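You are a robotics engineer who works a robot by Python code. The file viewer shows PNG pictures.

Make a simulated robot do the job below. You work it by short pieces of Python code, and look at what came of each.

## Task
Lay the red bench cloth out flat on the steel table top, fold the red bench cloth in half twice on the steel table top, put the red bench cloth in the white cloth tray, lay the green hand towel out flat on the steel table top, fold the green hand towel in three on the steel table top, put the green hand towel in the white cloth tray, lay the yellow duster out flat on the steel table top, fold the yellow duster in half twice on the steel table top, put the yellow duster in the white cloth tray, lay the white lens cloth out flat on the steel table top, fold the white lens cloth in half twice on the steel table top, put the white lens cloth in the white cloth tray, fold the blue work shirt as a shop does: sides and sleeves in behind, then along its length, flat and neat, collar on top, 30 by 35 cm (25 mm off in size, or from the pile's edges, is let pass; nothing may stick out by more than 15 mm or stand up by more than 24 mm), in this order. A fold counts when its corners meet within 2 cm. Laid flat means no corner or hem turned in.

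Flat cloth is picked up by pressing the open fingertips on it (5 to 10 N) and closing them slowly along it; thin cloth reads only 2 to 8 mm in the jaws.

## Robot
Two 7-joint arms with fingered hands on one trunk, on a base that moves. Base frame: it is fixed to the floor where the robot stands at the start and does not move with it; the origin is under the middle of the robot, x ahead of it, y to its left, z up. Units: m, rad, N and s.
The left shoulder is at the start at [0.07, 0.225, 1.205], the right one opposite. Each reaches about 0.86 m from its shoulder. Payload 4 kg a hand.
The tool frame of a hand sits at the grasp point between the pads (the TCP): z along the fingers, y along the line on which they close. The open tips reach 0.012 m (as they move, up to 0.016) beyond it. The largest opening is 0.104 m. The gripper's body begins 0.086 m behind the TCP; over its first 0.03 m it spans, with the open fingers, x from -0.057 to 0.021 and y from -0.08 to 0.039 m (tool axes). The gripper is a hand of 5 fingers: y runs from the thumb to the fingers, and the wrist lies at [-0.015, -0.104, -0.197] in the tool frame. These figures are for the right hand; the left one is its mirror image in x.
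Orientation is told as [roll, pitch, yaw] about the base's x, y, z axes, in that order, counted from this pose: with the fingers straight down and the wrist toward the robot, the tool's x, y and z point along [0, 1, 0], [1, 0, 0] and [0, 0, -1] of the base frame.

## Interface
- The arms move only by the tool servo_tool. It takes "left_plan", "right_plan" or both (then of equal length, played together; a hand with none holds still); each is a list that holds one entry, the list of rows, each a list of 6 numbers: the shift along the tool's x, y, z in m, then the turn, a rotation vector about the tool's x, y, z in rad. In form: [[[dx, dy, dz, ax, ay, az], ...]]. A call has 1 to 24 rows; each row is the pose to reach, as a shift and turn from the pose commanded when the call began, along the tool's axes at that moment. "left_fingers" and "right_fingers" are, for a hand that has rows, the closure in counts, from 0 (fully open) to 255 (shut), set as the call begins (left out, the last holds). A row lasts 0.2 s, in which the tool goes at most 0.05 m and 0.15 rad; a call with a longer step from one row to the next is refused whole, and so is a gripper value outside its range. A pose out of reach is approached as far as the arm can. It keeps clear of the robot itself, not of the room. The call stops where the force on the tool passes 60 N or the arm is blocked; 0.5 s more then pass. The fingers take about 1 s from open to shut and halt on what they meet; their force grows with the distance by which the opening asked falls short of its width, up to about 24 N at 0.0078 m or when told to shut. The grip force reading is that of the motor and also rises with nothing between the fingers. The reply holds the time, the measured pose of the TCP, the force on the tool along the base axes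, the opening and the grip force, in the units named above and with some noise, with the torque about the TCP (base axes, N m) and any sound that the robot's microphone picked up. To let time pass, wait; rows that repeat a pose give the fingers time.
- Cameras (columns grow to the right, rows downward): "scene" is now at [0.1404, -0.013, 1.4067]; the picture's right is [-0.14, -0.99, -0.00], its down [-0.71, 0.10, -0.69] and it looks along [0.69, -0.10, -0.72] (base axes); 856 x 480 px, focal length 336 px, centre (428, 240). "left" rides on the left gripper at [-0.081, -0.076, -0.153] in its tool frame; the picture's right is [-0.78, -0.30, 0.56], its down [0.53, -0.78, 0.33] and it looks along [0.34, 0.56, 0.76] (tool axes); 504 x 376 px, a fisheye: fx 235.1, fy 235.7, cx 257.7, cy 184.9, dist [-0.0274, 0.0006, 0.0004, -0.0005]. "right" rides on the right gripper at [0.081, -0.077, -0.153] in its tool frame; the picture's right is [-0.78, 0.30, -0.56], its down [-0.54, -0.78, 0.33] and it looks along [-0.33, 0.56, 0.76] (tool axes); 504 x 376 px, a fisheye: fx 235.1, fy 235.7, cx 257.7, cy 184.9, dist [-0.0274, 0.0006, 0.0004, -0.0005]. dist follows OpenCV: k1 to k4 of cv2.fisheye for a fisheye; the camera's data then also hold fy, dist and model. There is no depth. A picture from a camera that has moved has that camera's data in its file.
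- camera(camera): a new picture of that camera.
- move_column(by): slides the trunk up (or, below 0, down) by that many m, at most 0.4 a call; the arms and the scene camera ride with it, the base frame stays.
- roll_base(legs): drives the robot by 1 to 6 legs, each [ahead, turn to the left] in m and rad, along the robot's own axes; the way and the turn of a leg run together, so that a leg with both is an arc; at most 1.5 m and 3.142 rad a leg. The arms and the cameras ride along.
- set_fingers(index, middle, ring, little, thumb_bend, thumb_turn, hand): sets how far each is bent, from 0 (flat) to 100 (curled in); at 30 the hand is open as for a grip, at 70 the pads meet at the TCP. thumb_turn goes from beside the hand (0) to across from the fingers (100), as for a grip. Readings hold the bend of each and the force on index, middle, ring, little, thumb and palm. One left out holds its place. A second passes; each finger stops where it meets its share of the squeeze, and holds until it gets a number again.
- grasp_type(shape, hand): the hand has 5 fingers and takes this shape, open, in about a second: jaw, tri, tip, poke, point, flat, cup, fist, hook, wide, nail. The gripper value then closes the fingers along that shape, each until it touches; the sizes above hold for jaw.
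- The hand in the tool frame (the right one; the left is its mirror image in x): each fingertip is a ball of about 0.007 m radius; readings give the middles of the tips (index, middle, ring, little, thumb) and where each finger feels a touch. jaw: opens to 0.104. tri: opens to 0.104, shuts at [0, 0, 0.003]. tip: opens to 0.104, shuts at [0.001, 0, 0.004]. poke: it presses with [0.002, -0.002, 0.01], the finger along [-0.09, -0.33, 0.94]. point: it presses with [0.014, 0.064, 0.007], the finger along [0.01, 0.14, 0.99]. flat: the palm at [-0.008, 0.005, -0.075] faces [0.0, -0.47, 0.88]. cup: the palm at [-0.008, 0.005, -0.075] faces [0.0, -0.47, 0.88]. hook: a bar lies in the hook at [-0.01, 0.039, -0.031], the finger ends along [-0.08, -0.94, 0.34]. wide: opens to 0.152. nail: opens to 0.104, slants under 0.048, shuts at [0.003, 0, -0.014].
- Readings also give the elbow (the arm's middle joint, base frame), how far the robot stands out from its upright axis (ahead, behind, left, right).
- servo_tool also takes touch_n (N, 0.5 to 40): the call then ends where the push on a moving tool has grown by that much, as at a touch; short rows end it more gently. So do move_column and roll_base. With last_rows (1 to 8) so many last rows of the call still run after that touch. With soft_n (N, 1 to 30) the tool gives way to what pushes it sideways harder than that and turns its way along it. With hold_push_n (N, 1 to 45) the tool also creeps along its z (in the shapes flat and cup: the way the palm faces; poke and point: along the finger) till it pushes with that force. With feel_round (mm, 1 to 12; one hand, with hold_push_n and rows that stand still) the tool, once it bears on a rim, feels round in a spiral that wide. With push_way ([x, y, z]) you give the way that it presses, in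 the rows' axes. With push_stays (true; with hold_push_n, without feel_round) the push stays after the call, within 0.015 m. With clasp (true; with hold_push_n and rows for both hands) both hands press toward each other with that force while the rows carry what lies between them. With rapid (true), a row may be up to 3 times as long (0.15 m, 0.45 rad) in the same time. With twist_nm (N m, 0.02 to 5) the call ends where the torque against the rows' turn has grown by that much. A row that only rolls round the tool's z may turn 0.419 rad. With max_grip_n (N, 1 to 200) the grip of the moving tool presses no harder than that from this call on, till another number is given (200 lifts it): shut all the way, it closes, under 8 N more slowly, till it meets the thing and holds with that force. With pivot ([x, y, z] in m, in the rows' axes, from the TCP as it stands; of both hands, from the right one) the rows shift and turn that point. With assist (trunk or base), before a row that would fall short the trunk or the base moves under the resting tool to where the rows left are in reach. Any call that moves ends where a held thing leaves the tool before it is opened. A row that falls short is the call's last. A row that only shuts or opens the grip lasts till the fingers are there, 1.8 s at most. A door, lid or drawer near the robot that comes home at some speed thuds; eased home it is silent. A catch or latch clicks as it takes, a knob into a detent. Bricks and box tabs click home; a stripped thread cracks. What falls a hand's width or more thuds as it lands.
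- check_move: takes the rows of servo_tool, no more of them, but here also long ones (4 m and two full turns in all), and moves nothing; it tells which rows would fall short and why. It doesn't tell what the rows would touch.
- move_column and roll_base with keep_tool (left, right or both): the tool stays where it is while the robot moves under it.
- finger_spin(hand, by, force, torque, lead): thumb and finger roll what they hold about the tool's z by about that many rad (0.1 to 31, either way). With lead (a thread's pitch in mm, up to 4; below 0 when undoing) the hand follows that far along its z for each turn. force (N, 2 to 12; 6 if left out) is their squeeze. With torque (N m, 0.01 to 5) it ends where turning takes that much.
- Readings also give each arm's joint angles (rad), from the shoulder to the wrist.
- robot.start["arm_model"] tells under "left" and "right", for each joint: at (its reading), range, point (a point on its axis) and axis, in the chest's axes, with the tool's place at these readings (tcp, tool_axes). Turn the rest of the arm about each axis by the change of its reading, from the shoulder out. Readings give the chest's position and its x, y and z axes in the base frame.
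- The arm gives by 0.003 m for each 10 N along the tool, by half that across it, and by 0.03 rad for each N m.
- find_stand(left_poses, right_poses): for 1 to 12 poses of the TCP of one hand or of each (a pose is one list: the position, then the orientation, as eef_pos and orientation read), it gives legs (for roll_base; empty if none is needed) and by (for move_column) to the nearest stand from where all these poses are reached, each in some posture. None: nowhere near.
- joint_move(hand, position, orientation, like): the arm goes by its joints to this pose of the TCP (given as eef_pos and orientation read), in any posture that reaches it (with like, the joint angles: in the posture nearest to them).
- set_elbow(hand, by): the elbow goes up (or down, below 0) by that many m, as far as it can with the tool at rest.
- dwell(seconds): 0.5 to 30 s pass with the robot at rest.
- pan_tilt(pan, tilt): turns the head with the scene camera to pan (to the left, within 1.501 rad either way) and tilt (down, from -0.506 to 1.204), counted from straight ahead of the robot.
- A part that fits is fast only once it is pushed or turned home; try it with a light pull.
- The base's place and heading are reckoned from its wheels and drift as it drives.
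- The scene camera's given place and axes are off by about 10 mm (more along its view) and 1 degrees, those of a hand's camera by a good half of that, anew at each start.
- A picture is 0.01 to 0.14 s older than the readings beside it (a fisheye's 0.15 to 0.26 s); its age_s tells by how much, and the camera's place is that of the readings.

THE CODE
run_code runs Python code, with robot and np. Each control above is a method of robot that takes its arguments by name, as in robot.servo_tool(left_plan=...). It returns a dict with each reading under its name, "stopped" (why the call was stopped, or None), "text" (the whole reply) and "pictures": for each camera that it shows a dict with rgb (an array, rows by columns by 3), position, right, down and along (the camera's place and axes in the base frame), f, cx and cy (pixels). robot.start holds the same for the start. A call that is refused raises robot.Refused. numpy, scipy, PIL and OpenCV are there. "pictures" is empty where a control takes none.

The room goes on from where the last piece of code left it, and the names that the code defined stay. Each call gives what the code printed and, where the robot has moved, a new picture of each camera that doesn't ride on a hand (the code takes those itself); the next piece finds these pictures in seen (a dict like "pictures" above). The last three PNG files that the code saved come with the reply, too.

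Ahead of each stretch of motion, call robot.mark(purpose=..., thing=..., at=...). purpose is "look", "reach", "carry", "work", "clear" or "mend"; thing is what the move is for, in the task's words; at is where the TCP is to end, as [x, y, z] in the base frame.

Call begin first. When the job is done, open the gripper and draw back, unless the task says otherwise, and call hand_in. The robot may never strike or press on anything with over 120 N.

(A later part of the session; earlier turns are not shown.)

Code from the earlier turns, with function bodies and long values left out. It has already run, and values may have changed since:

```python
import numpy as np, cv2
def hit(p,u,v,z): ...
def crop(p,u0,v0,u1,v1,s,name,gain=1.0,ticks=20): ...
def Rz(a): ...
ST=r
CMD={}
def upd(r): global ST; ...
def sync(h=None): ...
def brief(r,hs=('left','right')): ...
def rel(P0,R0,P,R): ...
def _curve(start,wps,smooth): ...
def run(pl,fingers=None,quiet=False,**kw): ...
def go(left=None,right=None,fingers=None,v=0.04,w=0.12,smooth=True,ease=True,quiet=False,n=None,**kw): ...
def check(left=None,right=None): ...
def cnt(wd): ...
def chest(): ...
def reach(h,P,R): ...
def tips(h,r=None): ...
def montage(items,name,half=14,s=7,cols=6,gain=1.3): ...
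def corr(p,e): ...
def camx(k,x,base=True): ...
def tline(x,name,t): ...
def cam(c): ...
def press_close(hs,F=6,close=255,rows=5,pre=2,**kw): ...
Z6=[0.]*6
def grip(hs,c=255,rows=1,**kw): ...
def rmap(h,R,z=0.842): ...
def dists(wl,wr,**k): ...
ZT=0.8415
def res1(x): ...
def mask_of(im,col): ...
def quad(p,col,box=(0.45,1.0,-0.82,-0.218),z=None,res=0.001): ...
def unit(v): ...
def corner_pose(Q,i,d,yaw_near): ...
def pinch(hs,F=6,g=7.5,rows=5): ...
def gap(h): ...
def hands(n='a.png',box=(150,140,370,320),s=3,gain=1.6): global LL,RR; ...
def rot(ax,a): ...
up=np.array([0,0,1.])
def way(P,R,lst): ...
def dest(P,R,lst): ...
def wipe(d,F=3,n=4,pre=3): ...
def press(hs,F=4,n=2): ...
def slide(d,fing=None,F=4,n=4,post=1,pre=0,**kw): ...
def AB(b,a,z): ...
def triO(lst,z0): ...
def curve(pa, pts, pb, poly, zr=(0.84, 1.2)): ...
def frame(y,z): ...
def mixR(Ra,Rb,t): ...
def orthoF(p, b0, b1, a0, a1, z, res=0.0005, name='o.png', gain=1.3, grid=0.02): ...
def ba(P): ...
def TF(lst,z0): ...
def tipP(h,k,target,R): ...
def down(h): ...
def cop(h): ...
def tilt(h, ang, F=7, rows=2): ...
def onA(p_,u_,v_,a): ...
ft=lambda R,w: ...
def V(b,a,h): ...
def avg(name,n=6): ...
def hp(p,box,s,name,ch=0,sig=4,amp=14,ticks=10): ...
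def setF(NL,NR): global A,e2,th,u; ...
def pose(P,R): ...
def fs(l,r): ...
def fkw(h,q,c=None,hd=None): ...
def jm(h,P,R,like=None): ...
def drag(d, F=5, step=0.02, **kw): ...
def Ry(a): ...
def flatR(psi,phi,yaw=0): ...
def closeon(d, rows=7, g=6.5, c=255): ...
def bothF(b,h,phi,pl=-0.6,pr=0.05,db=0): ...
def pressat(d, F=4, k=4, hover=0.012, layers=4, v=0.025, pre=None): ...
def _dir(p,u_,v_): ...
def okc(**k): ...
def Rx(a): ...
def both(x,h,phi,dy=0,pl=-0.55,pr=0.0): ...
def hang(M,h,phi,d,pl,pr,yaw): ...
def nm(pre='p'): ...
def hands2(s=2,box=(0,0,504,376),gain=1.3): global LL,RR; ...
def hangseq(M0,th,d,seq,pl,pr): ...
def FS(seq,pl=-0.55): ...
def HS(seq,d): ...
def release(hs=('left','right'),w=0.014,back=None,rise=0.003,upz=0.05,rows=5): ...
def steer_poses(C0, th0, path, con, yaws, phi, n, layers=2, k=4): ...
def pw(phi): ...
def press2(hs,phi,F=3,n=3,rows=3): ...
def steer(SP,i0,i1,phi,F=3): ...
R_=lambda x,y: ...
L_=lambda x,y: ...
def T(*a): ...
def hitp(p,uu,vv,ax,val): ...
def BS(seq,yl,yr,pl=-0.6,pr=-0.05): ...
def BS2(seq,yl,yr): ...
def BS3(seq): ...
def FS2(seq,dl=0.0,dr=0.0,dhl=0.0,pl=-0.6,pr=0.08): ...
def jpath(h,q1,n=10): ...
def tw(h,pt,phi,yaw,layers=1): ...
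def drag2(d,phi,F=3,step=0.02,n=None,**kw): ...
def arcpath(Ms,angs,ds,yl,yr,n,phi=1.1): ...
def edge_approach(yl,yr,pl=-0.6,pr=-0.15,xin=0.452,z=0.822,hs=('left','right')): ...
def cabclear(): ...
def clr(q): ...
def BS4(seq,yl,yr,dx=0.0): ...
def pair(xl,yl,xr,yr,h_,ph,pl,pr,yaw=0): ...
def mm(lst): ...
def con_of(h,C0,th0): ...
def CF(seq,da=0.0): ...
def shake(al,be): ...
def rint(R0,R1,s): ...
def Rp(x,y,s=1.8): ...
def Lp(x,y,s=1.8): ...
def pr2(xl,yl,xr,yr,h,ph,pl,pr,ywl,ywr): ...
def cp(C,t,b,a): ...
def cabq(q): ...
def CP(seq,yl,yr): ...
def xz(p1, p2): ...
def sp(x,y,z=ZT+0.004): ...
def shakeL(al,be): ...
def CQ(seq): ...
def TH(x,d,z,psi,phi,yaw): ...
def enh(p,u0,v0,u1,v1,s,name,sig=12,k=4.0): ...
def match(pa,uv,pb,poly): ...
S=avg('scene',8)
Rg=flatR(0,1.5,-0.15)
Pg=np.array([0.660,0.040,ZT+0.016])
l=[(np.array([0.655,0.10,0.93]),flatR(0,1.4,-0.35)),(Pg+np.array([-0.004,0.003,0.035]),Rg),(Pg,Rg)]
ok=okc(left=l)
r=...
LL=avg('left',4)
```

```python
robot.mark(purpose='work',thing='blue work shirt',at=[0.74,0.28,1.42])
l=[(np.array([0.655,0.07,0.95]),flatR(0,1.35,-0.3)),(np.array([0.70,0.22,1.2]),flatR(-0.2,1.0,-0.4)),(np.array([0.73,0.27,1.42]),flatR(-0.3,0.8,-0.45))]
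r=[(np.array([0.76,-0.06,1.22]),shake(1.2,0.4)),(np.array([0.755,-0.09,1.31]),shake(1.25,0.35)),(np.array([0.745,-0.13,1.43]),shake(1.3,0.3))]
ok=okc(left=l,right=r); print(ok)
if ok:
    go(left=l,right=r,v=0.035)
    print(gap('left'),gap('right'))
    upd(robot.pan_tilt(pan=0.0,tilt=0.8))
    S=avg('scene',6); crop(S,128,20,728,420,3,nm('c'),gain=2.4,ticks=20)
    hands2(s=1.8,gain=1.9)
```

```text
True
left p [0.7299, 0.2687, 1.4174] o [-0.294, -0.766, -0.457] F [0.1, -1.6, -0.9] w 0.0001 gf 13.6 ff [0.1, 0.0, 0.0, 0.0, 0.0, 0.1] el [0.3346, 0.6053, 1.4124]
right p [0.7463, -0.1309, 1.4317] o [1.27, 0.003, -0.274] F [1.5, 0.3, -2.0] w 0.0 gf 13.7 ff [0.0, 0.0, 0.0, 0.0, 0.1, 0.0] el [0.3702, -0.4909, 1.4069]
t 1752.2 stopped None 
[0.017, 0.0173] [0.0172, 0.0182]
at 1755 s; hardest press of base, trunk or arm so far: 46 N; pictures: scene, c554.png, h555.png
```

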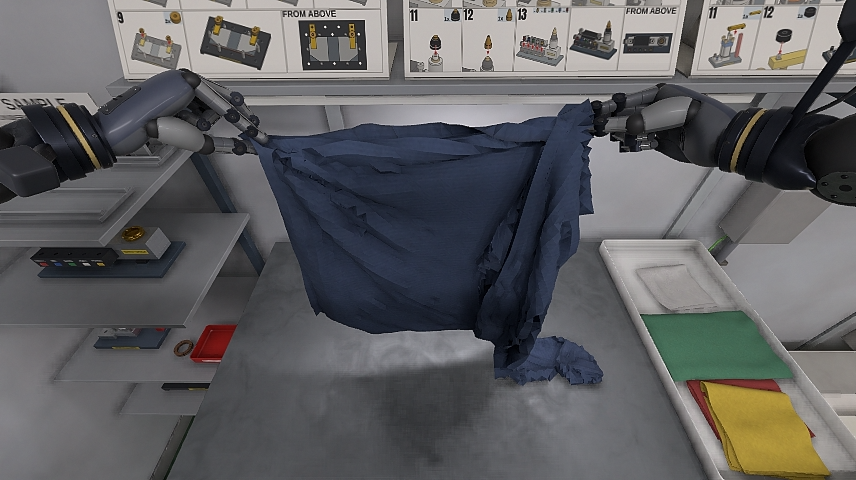

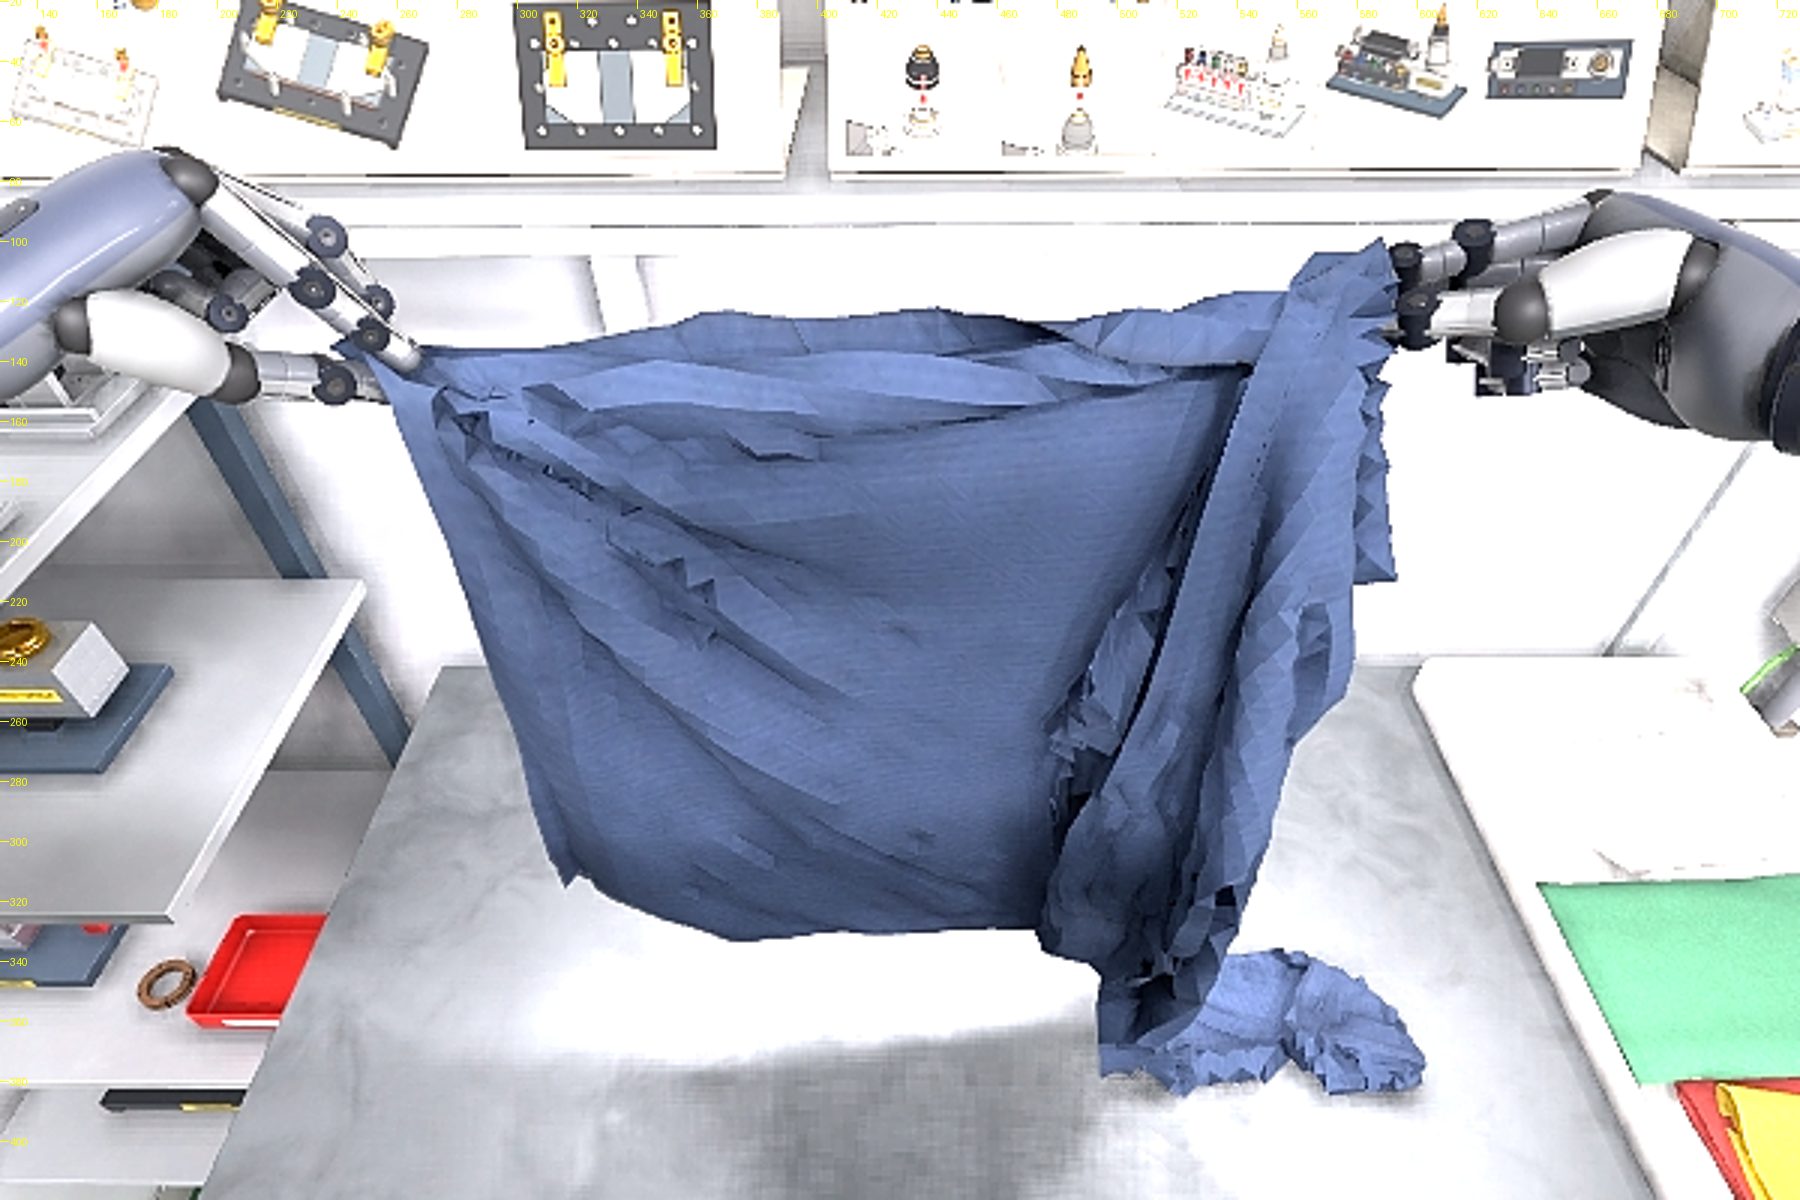

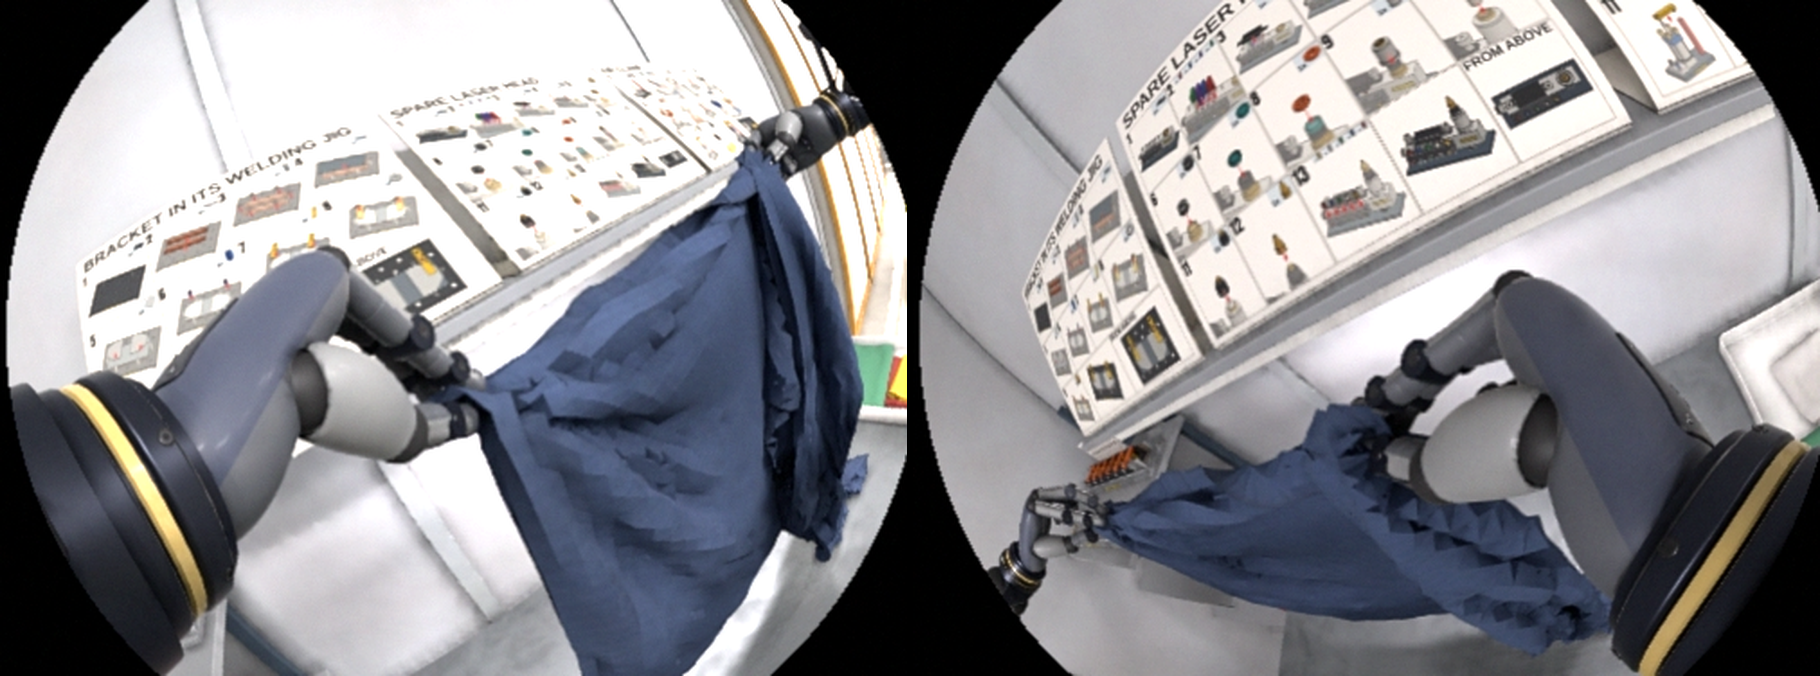

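```python
for k in range(4):
    Pl,Rl=CMD['left']; Pr,Rr=CMD['right']
    go(left=[(Pl+np.array([0,0.02,0.0]),Rl)],right=[(Pr+np.array([0,-0.02,0.0]),Rr)],v=0.012,quiet=True)
    Tn=(ST['right_force'][1]-ST['left_force'][1])/2
    print(round(CMD['left'][0][1]-CMD['right'][0][1],3),Tn,ST['left_force'],ST['right_force'],gap('left'),gap('right'))
    if Tn>2.6: break
S=avg('scene',6); crop(S,128,20,728,420,3,nm('c'),gain=2.4,ticks=20)
hands2(s=1.8,gain=1.9)
```

```text
0.44 2.4000000000000004 [0.4, -2.6, -0.2] [0.0, 2.2, -2.0] [0.0163, 0.0169] [0.0172, 0.0182]
0.48 9.9 [-0.4, -9.3, -0.1] [-0.2, 10.5, -2.0] [0.0164, 0.0141] [0.0172, 0.018]
at 1762 s; hardest press of base, trunk or arm so far: 46 N; pictures: scene, c556.png, h557.png
```

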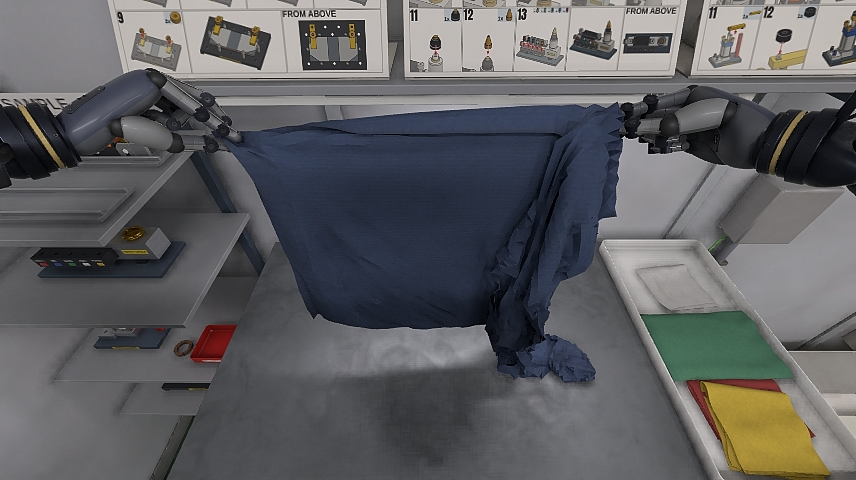

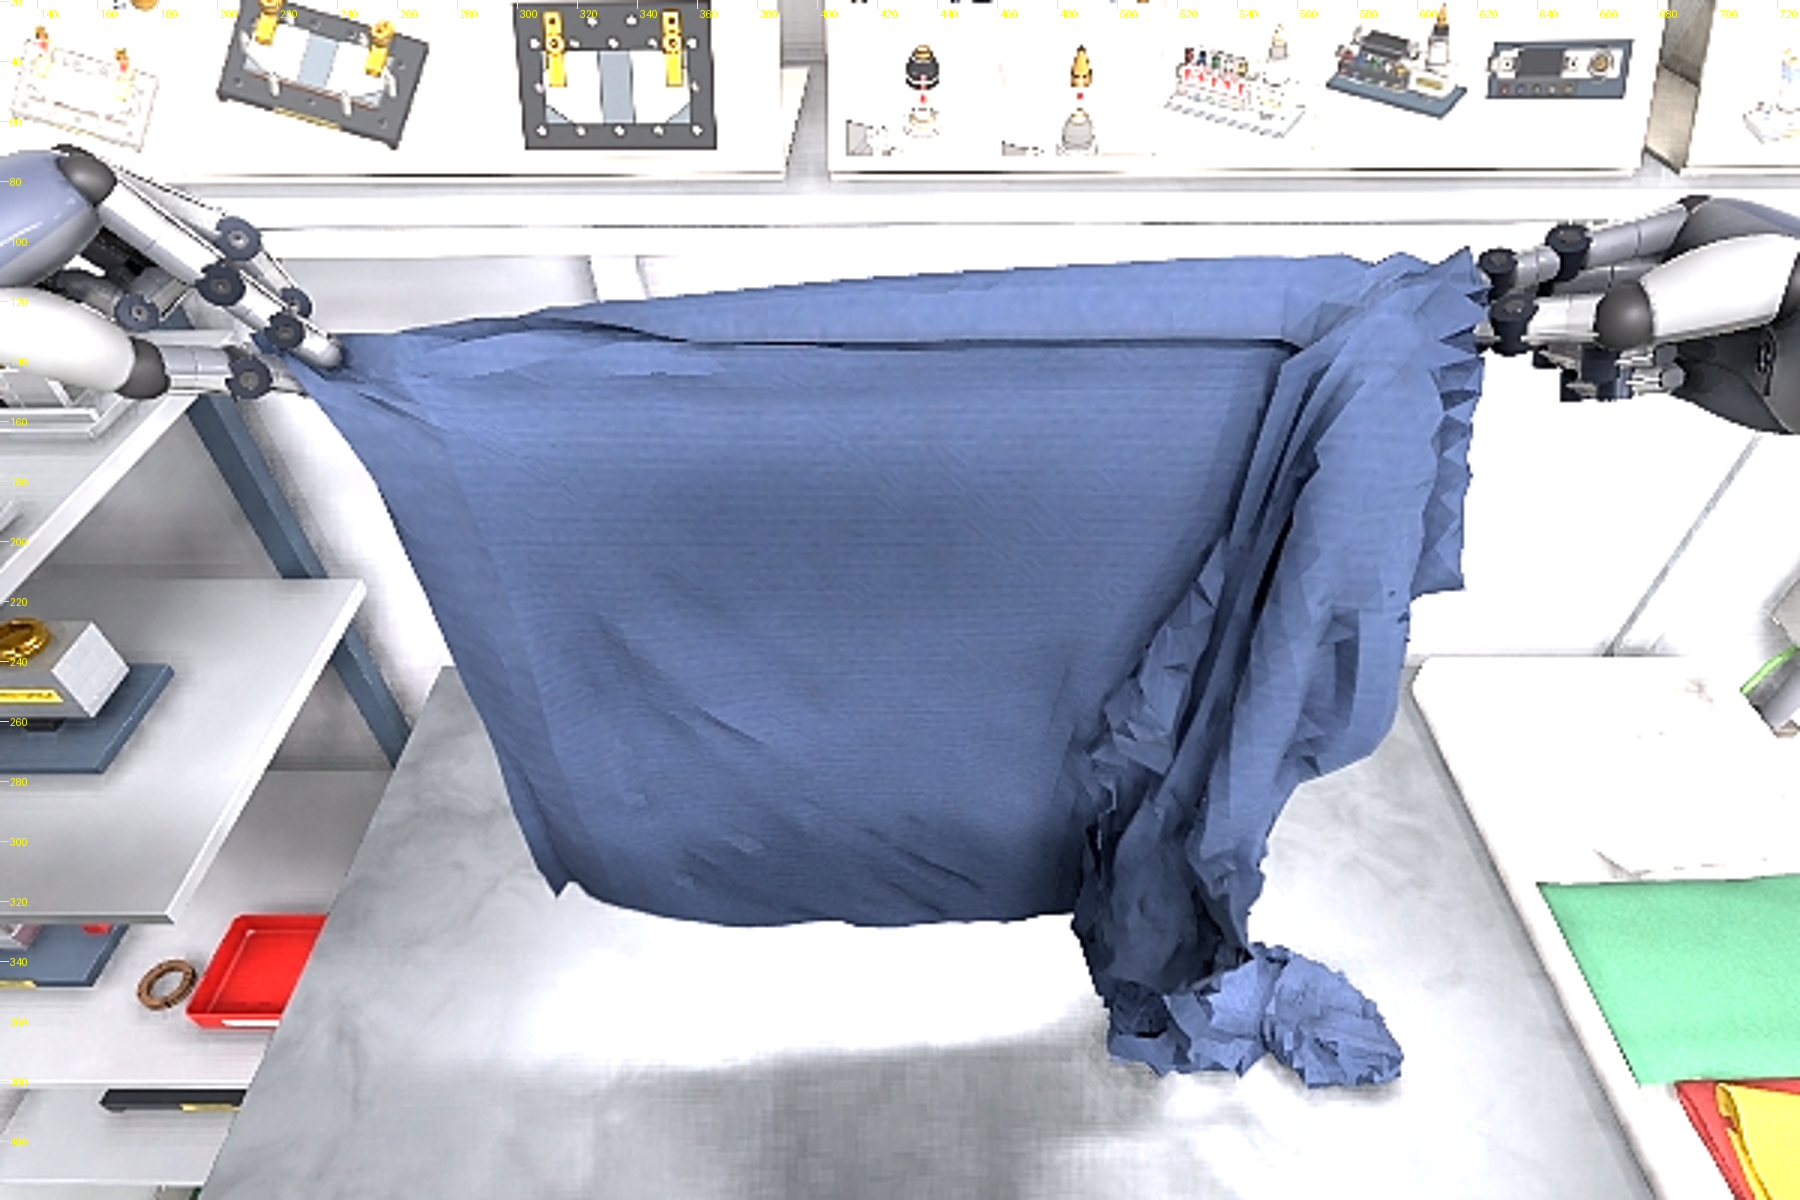

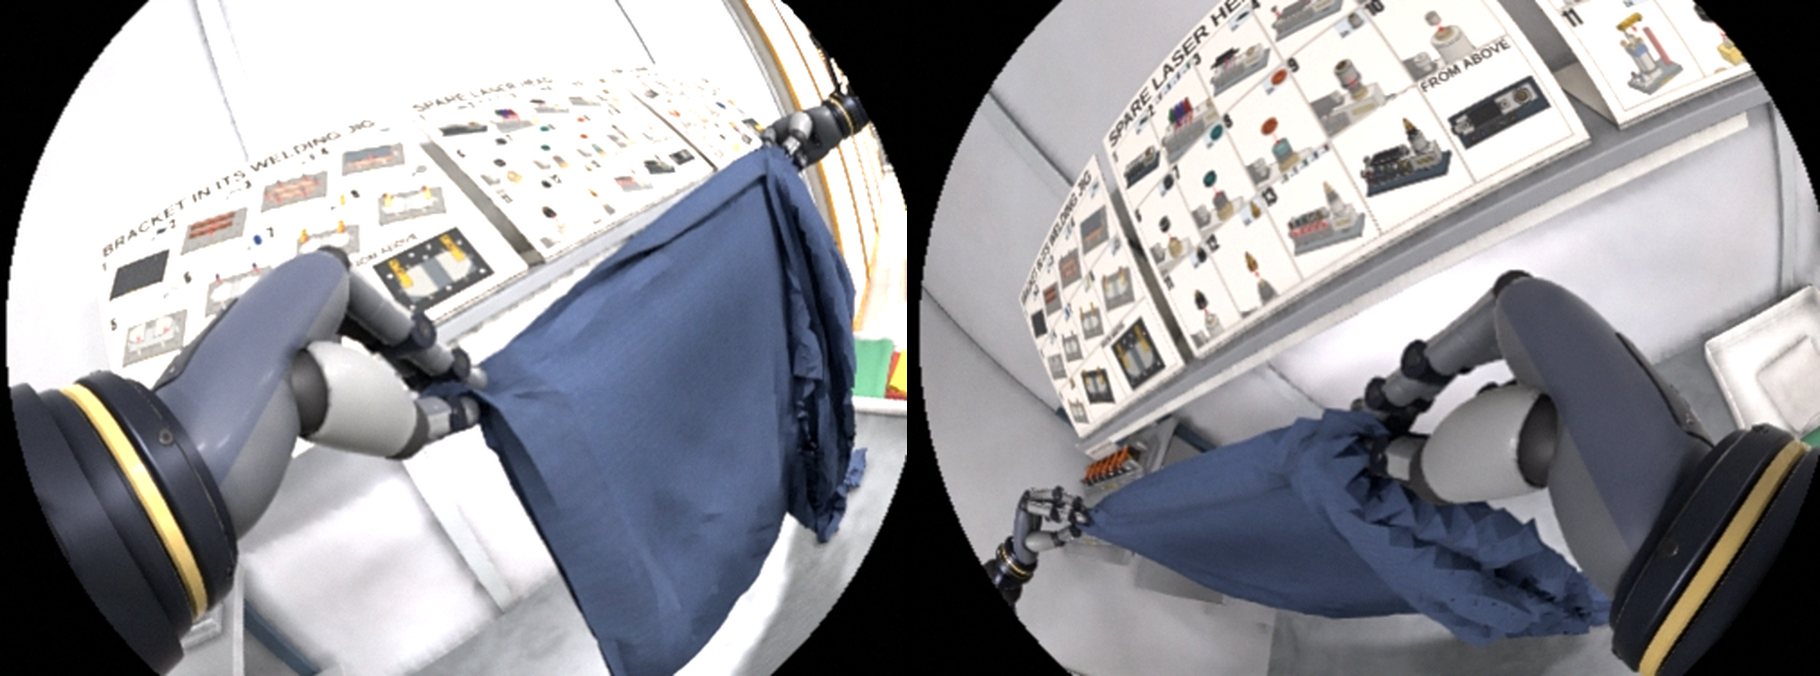

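```python
robot.mark(purpose='carry',thing='blue work shirt',at=[0.40,0.40,1.45])
l=[(np.array([0.73,0.29,1.43]),flatR(-0.3,0.8,-0.45)),(np.array([0.68,0.36,1.50]),flatR(-0.3,0.85,-0.5)),(np.array([0.645,0.40,1.52]),flatR(-0.3,0.85,-0.55))]
r=[(np.array([0.74,-0.145,1.435]),shake(1.3,0.3)),(np.array([0.685,-0.075,1.50]),shake(1.3,0.3)),(np.array([0.65,-0.035,1.52]),shake(1.3,0.3))]
ok=okc(left=l,right=r); print(ok)
if ok:
    go(left=l,right=r,v=0.03)
    upd(robot.roll_base(legs=[[-0.26,0.0]])); sync()
    print(ST['robot x, y, heading'],ST['left_eef_pos'],ST['right_eef_pos'],ST['stopped'],gap('left'),gap('right'))
    S=avg('scene',3); crop(S,0,0,856,480,2,nm('c'),gain=2.0,ticks=40)
    hands2(s=1.8,gain=1.9)
```

```text
True
left p [0.6447, 0.397, 1.5187] o [-0.298, -0.719, -0.549] F [0.5, -0.6, 0.2] w 0.0001 gf 14.0 ff [0.0, 0.0, 0.0, 0.0, 0.0, 0.0] el [0.237, 0.6044, 1.4436]
right p [0.6502, -0.0358, 1.5213] o [1.27, 0.002, -0.274] F [0.8, 1.2, -1.6] w 0.0 gf 14.3 ff [0.1, 0.1, 0.1, 0.0, 0.0, 0.1] el [0.4479, -0.4647, 1.4234]
t 1765.3 stopped None 
[-0.0462, 0.0436, 0.03] [0.3771, 0.3902, 1.5199] [0.3797, -0.0429, 1.5234] None [0.0162, 0.0141] [0.0187, 0.0184]
at 1771 s; hardest press of base, trunk or arm so far: 46 N; pictures: scene, c558.png, h559.png
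```

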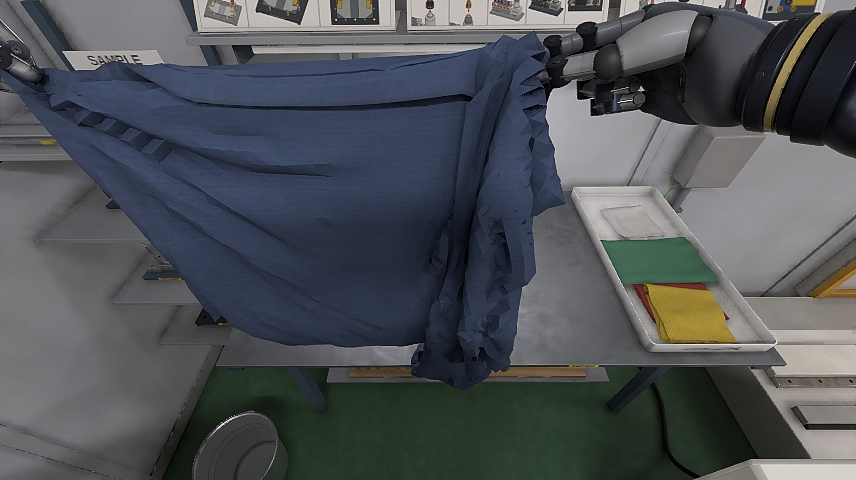

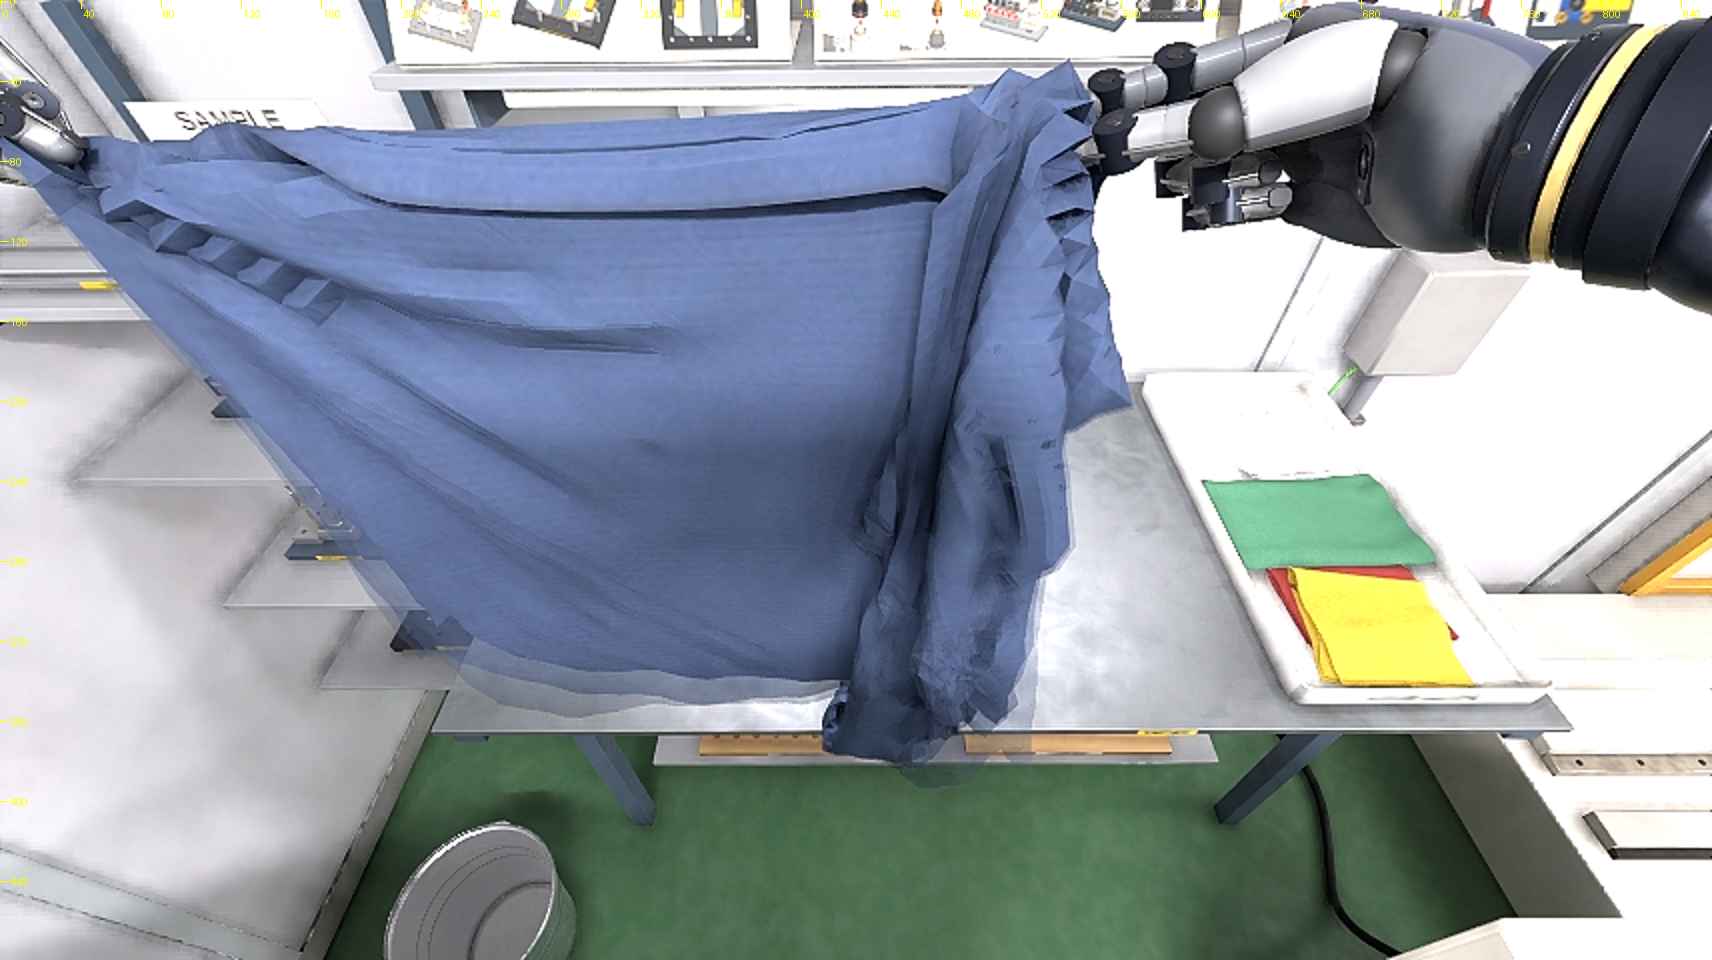

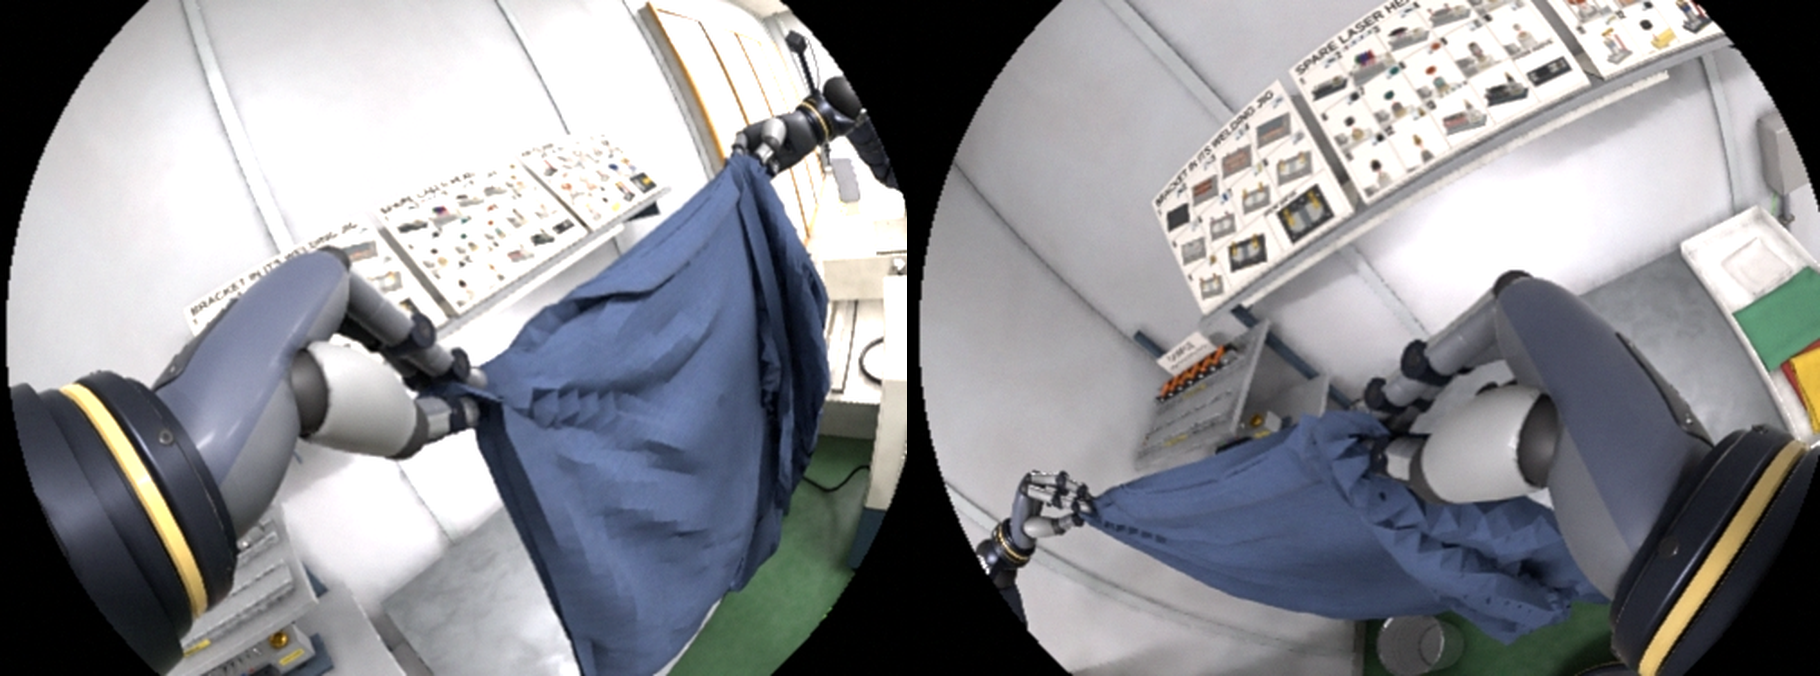

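```python
robot.mark(purpose='work',thing='blue work shirt',at=[0.92,0.39,0.87])
def DP(x,z,phi,k):
    Rl=rint(flatR(-0.3,0.85,-0.55),flatR(-0.3,phi,-0.25),k); Rr=rint(shake(1.3,0.3),flatR(0.6,phi,0.25),k)
    return (np.array([x,0.392,z]),Rl),(np.array([x,-0.048,z]),Rr)
a=[DP(0.385,1.40,1.2,0.1),DP(0.41,1.275,1.2,0.3),DP(0.56,1.245,1.2,0.65),DP(0.68,1.18,1.2,1.0)]
l=[x[0] for x in a]; r=[x[1] for x in a]
ok=okc(left=l,right=r); print(ok)
if ok:
    go(left=l,right=r,v=0.028)
    print(gap('left'),gap('right'))
    S=avg('scene',2); crop(S,0,0,856,480,2,nm('c'),gain=2.0,ticks=40)
print(ST['chest position'],ST['trunk travel left (down, up)'])
```

```text
False
[-0.0488, 0.0433, 1.4234] [-0.92, 0.02]
at 1772 s; hardest press of base, trunk or arm so far: 46 N; pictures: scene
```

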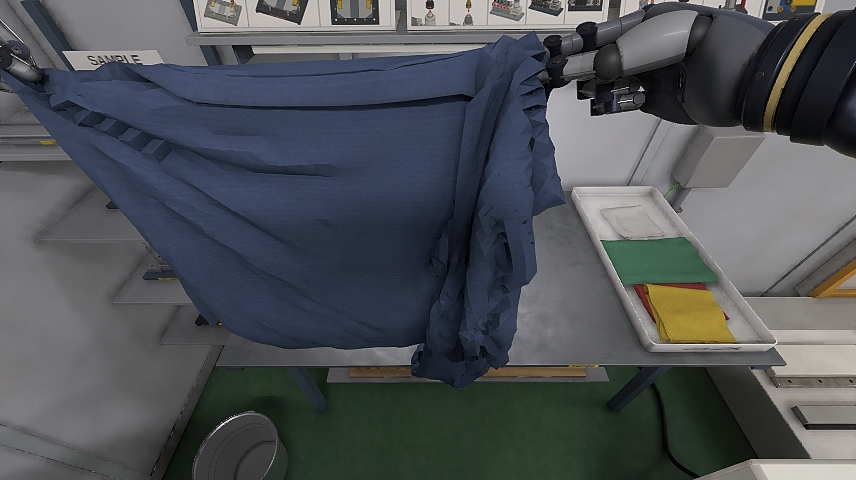

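```python
r_=check(left=l,right=r)
print(r_['text'][:1500])
for n in range(1,5): print(n,okc(left=l[:n]),okc(right=r[:n]))
```

```text
right hand would fall short: row 1, 2 (row 1: joint 4 at its end (1 is at the shoulder); short by 0.098 m and 0.07 rad; another posture of the arm reaches the last pose; with assist the robot looks for a place from which the rows are in reach)
left fingertips at the last pose, as now bent (base frame): [[0.685, 0.379, 1.178], [0.69, 0.397, 1.173], [0.671, 0.438, 1.228], [0.672, 0.451, 1.228], [0.677, 0.391, 1.172]]
right fingertips at the last pose, as now bent (base frame): [[0.682, -0.037, 1.181], [0.692, -0.049, 1.173], [0.681, -0.108, 1.213], [0.683, -0.12, 1.21], [0.675, -0.049, 1.169]]
right hand would fall short: row 1, 2 (row 1: joint 4 at its end (1 is at the shoulder); short by 0.098 m and 0.07 rad; another posture of the arm reaches the last pose; with assist the robot looks for a place from which the rows are in reach)
left fingertips at the last pose, as now bent (base frame): [[0.685, 0.379, 1.178], [0.69, 0.397, 1.173], [0.671, 0.438, 1.228], [0.672, 0.451, 1.228], [0.677, 0.391, 1.172]]
right fingertips at the last pose, as now bent (base frame): [[0.682, -0.037, 1.181], [0.692, -0.049, 1.173], [0.681, -0.108, 1.213], [0.683, -0.12, 1.21], [0.675, -0.049, 1.169]]
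1 True False
2 True False
3 True False
4 True False
at 1776 s; hardest press of base, trunk or arm so far: 46 N; pictures: scene
```

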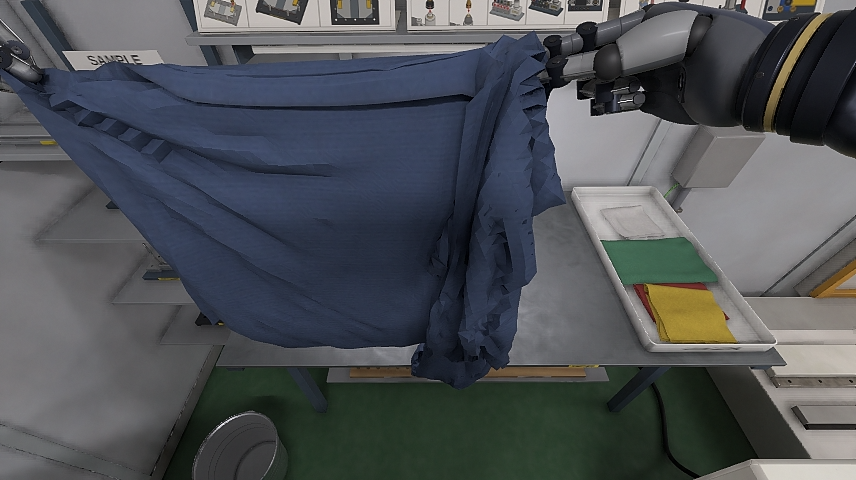

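```python
upd(robot.move_column(by=-0.19)); sync(); print(ST['left_eef_pos'],ST['right_eef_pos'],ST['chest position'])
a=[DP(0.45,1.28,1.2,0.1),DP(0.56,1.245,1.2,0.55),DP(0.68,1.18,1.2,1.0)]
l=[x[0] for x in a]; r=[x[1] for x in a]
ok=okc(left=l,right=r); print(ok)
if ok:
    go(left=l,right=r,v=0.028)
    print(gap('left'),gap('right'),cabclear())
    S=avg('scene',2); crop(S,0,0,856,480,2,nm('c'),gain=2.0,ticks=40)
```

```text
[0.3809, 0.387, 1.3287] [0.3826, -0.0447, 1.3324] [-0.0468, 0.0453, 1.2333]
True
left p [0.6796, 0.3935, 1.1777] o [-0.295, -0.372, -0.252] F [0.8, -3.0, -0.6] w 0.0001 gf 13.6 ff [0.0, 0.0, 0.0, 0.0, 0.0, 0.0] el [0.2423, 0.5116, 1.2196]
right p [0.6815, -0.0448, 1.1775] o [0.604, -0.371, 0.247] F [0.1, 3.4, -0.2] w 0.0 gf 13.9 ff [0.0, 0.0, 0.1, 0.0, 0.1, 0.0] el [0.3065, -0.3541, 1.1951]
t 1783.2 stopped None 
[0.0162, 0.0141] [0.0192, 0.0187] 0.368
at 1784 s; hardest press of base, trunk or arm so far: 46 N; pictures: scene, c560.png
```

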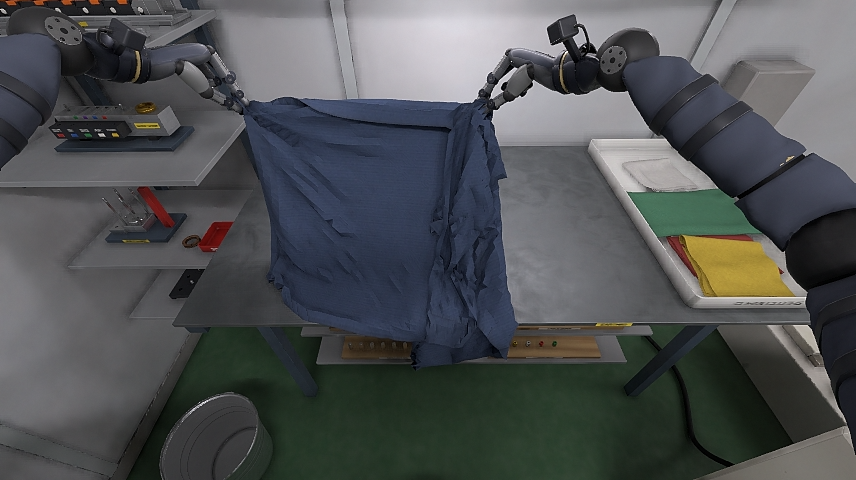

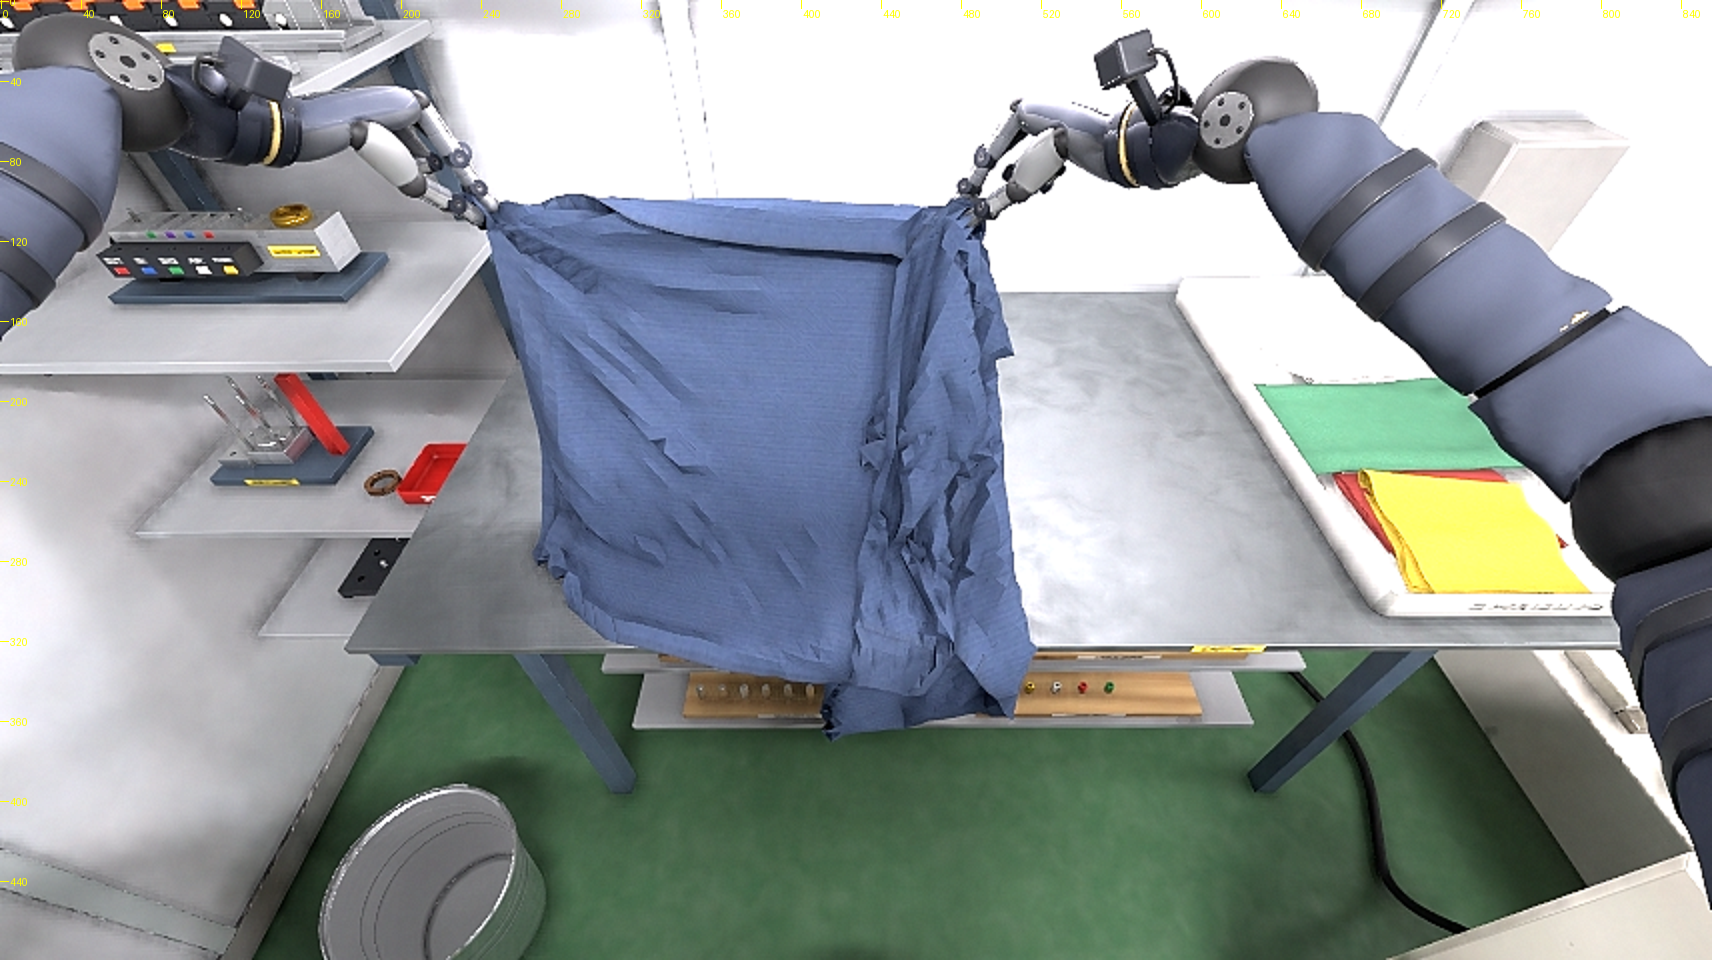

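```python
upd(robot.roll_base(legs=[[0.17,0.0]],keep_tool='both')); sync(); print(ST['robot x, y, heading'],ST['left_eef_pos'],ST['right_eef_pos'],ST['stopped'])
a=[DP(0.78,1.08,1.25,1.0),DP(0.85,0.96,1.3,1.0),DP(0.885,0.872,1.35,1.0)]
l=[x[0] for x in a]; r=[x[1] for x in a]
ok=okc(left=l,right=r); print(ok)
if ok:
    go(left=l,right=r,v=0.025)
    print(gap('left'),gap('right'),cabclear())
    upd(robot.pan_tilt(pan=0.0,tilt=0.9))
    S=avg('scene',4); crop(S,168,100,688,440,3,nm('c'),gain=2.2,ticks=20)
    hands2(s=1.8,gain=1.9)
```

```text
[0.1298, 0.0486, 0.032] [0.6847, 0.3959, 1.1787] [0.6869, -0.0441, 1.1766] None
False
at 1789 s; hardest press of base, trunk or arm so far: 46 N; pictures: scene
```

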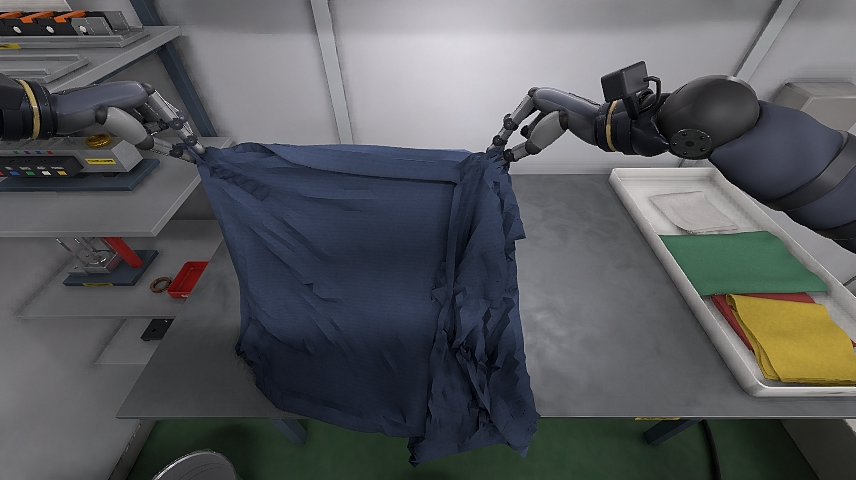

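```python
r_=check(left=l,right=r)
print(ST['chest position'])
for xe,ph in [(0.885,1.2),(0.87,1.3),(0.885,1.1)]:
    a=[DP(0.78,1.08,1.2,1.0),DP(0.85,0.96,1.2,1.0),DP(xe,0.872,ph,1.0)]
    print(xe,ph,okc(left=[x[0] for x in a]),okc(right=[x[1] for x in a]))
```

```text
left hand would fall short: row 3 (row 3: the arm is stretched; short by 0.009 m and 0.0 rad; the last pose is in reach with the trunk moved by -0.05 m; with assist the robot looks for a place from which the rows are in reach)
left fingertips at the last pose, as now bent (base frame): [[0.885, 0.379, 0.87], [0.889, 0.397, 0.865], [0.879, 0.437, 0.924], [0.88, 0.45, 0.924], [0.876, 0.392, 0.866]]
right fingertips at the last pose, as now bent (base frame): [[0.883, -0.038, 0.875], [0.891, -0.05, 0.866], [0.887, -0.107, 0.91], [0.889, -0.12, 0.907], [0.873, -0.049, 0.865]]
[0.1289, 0.0468, 1.2315]
0.885 1.2 True True
0.87 1.3 True True
0.885 1.1 True True
at 1790 s; hardest press of base, trunk or arm so far: 46 N; pictures: scene
```

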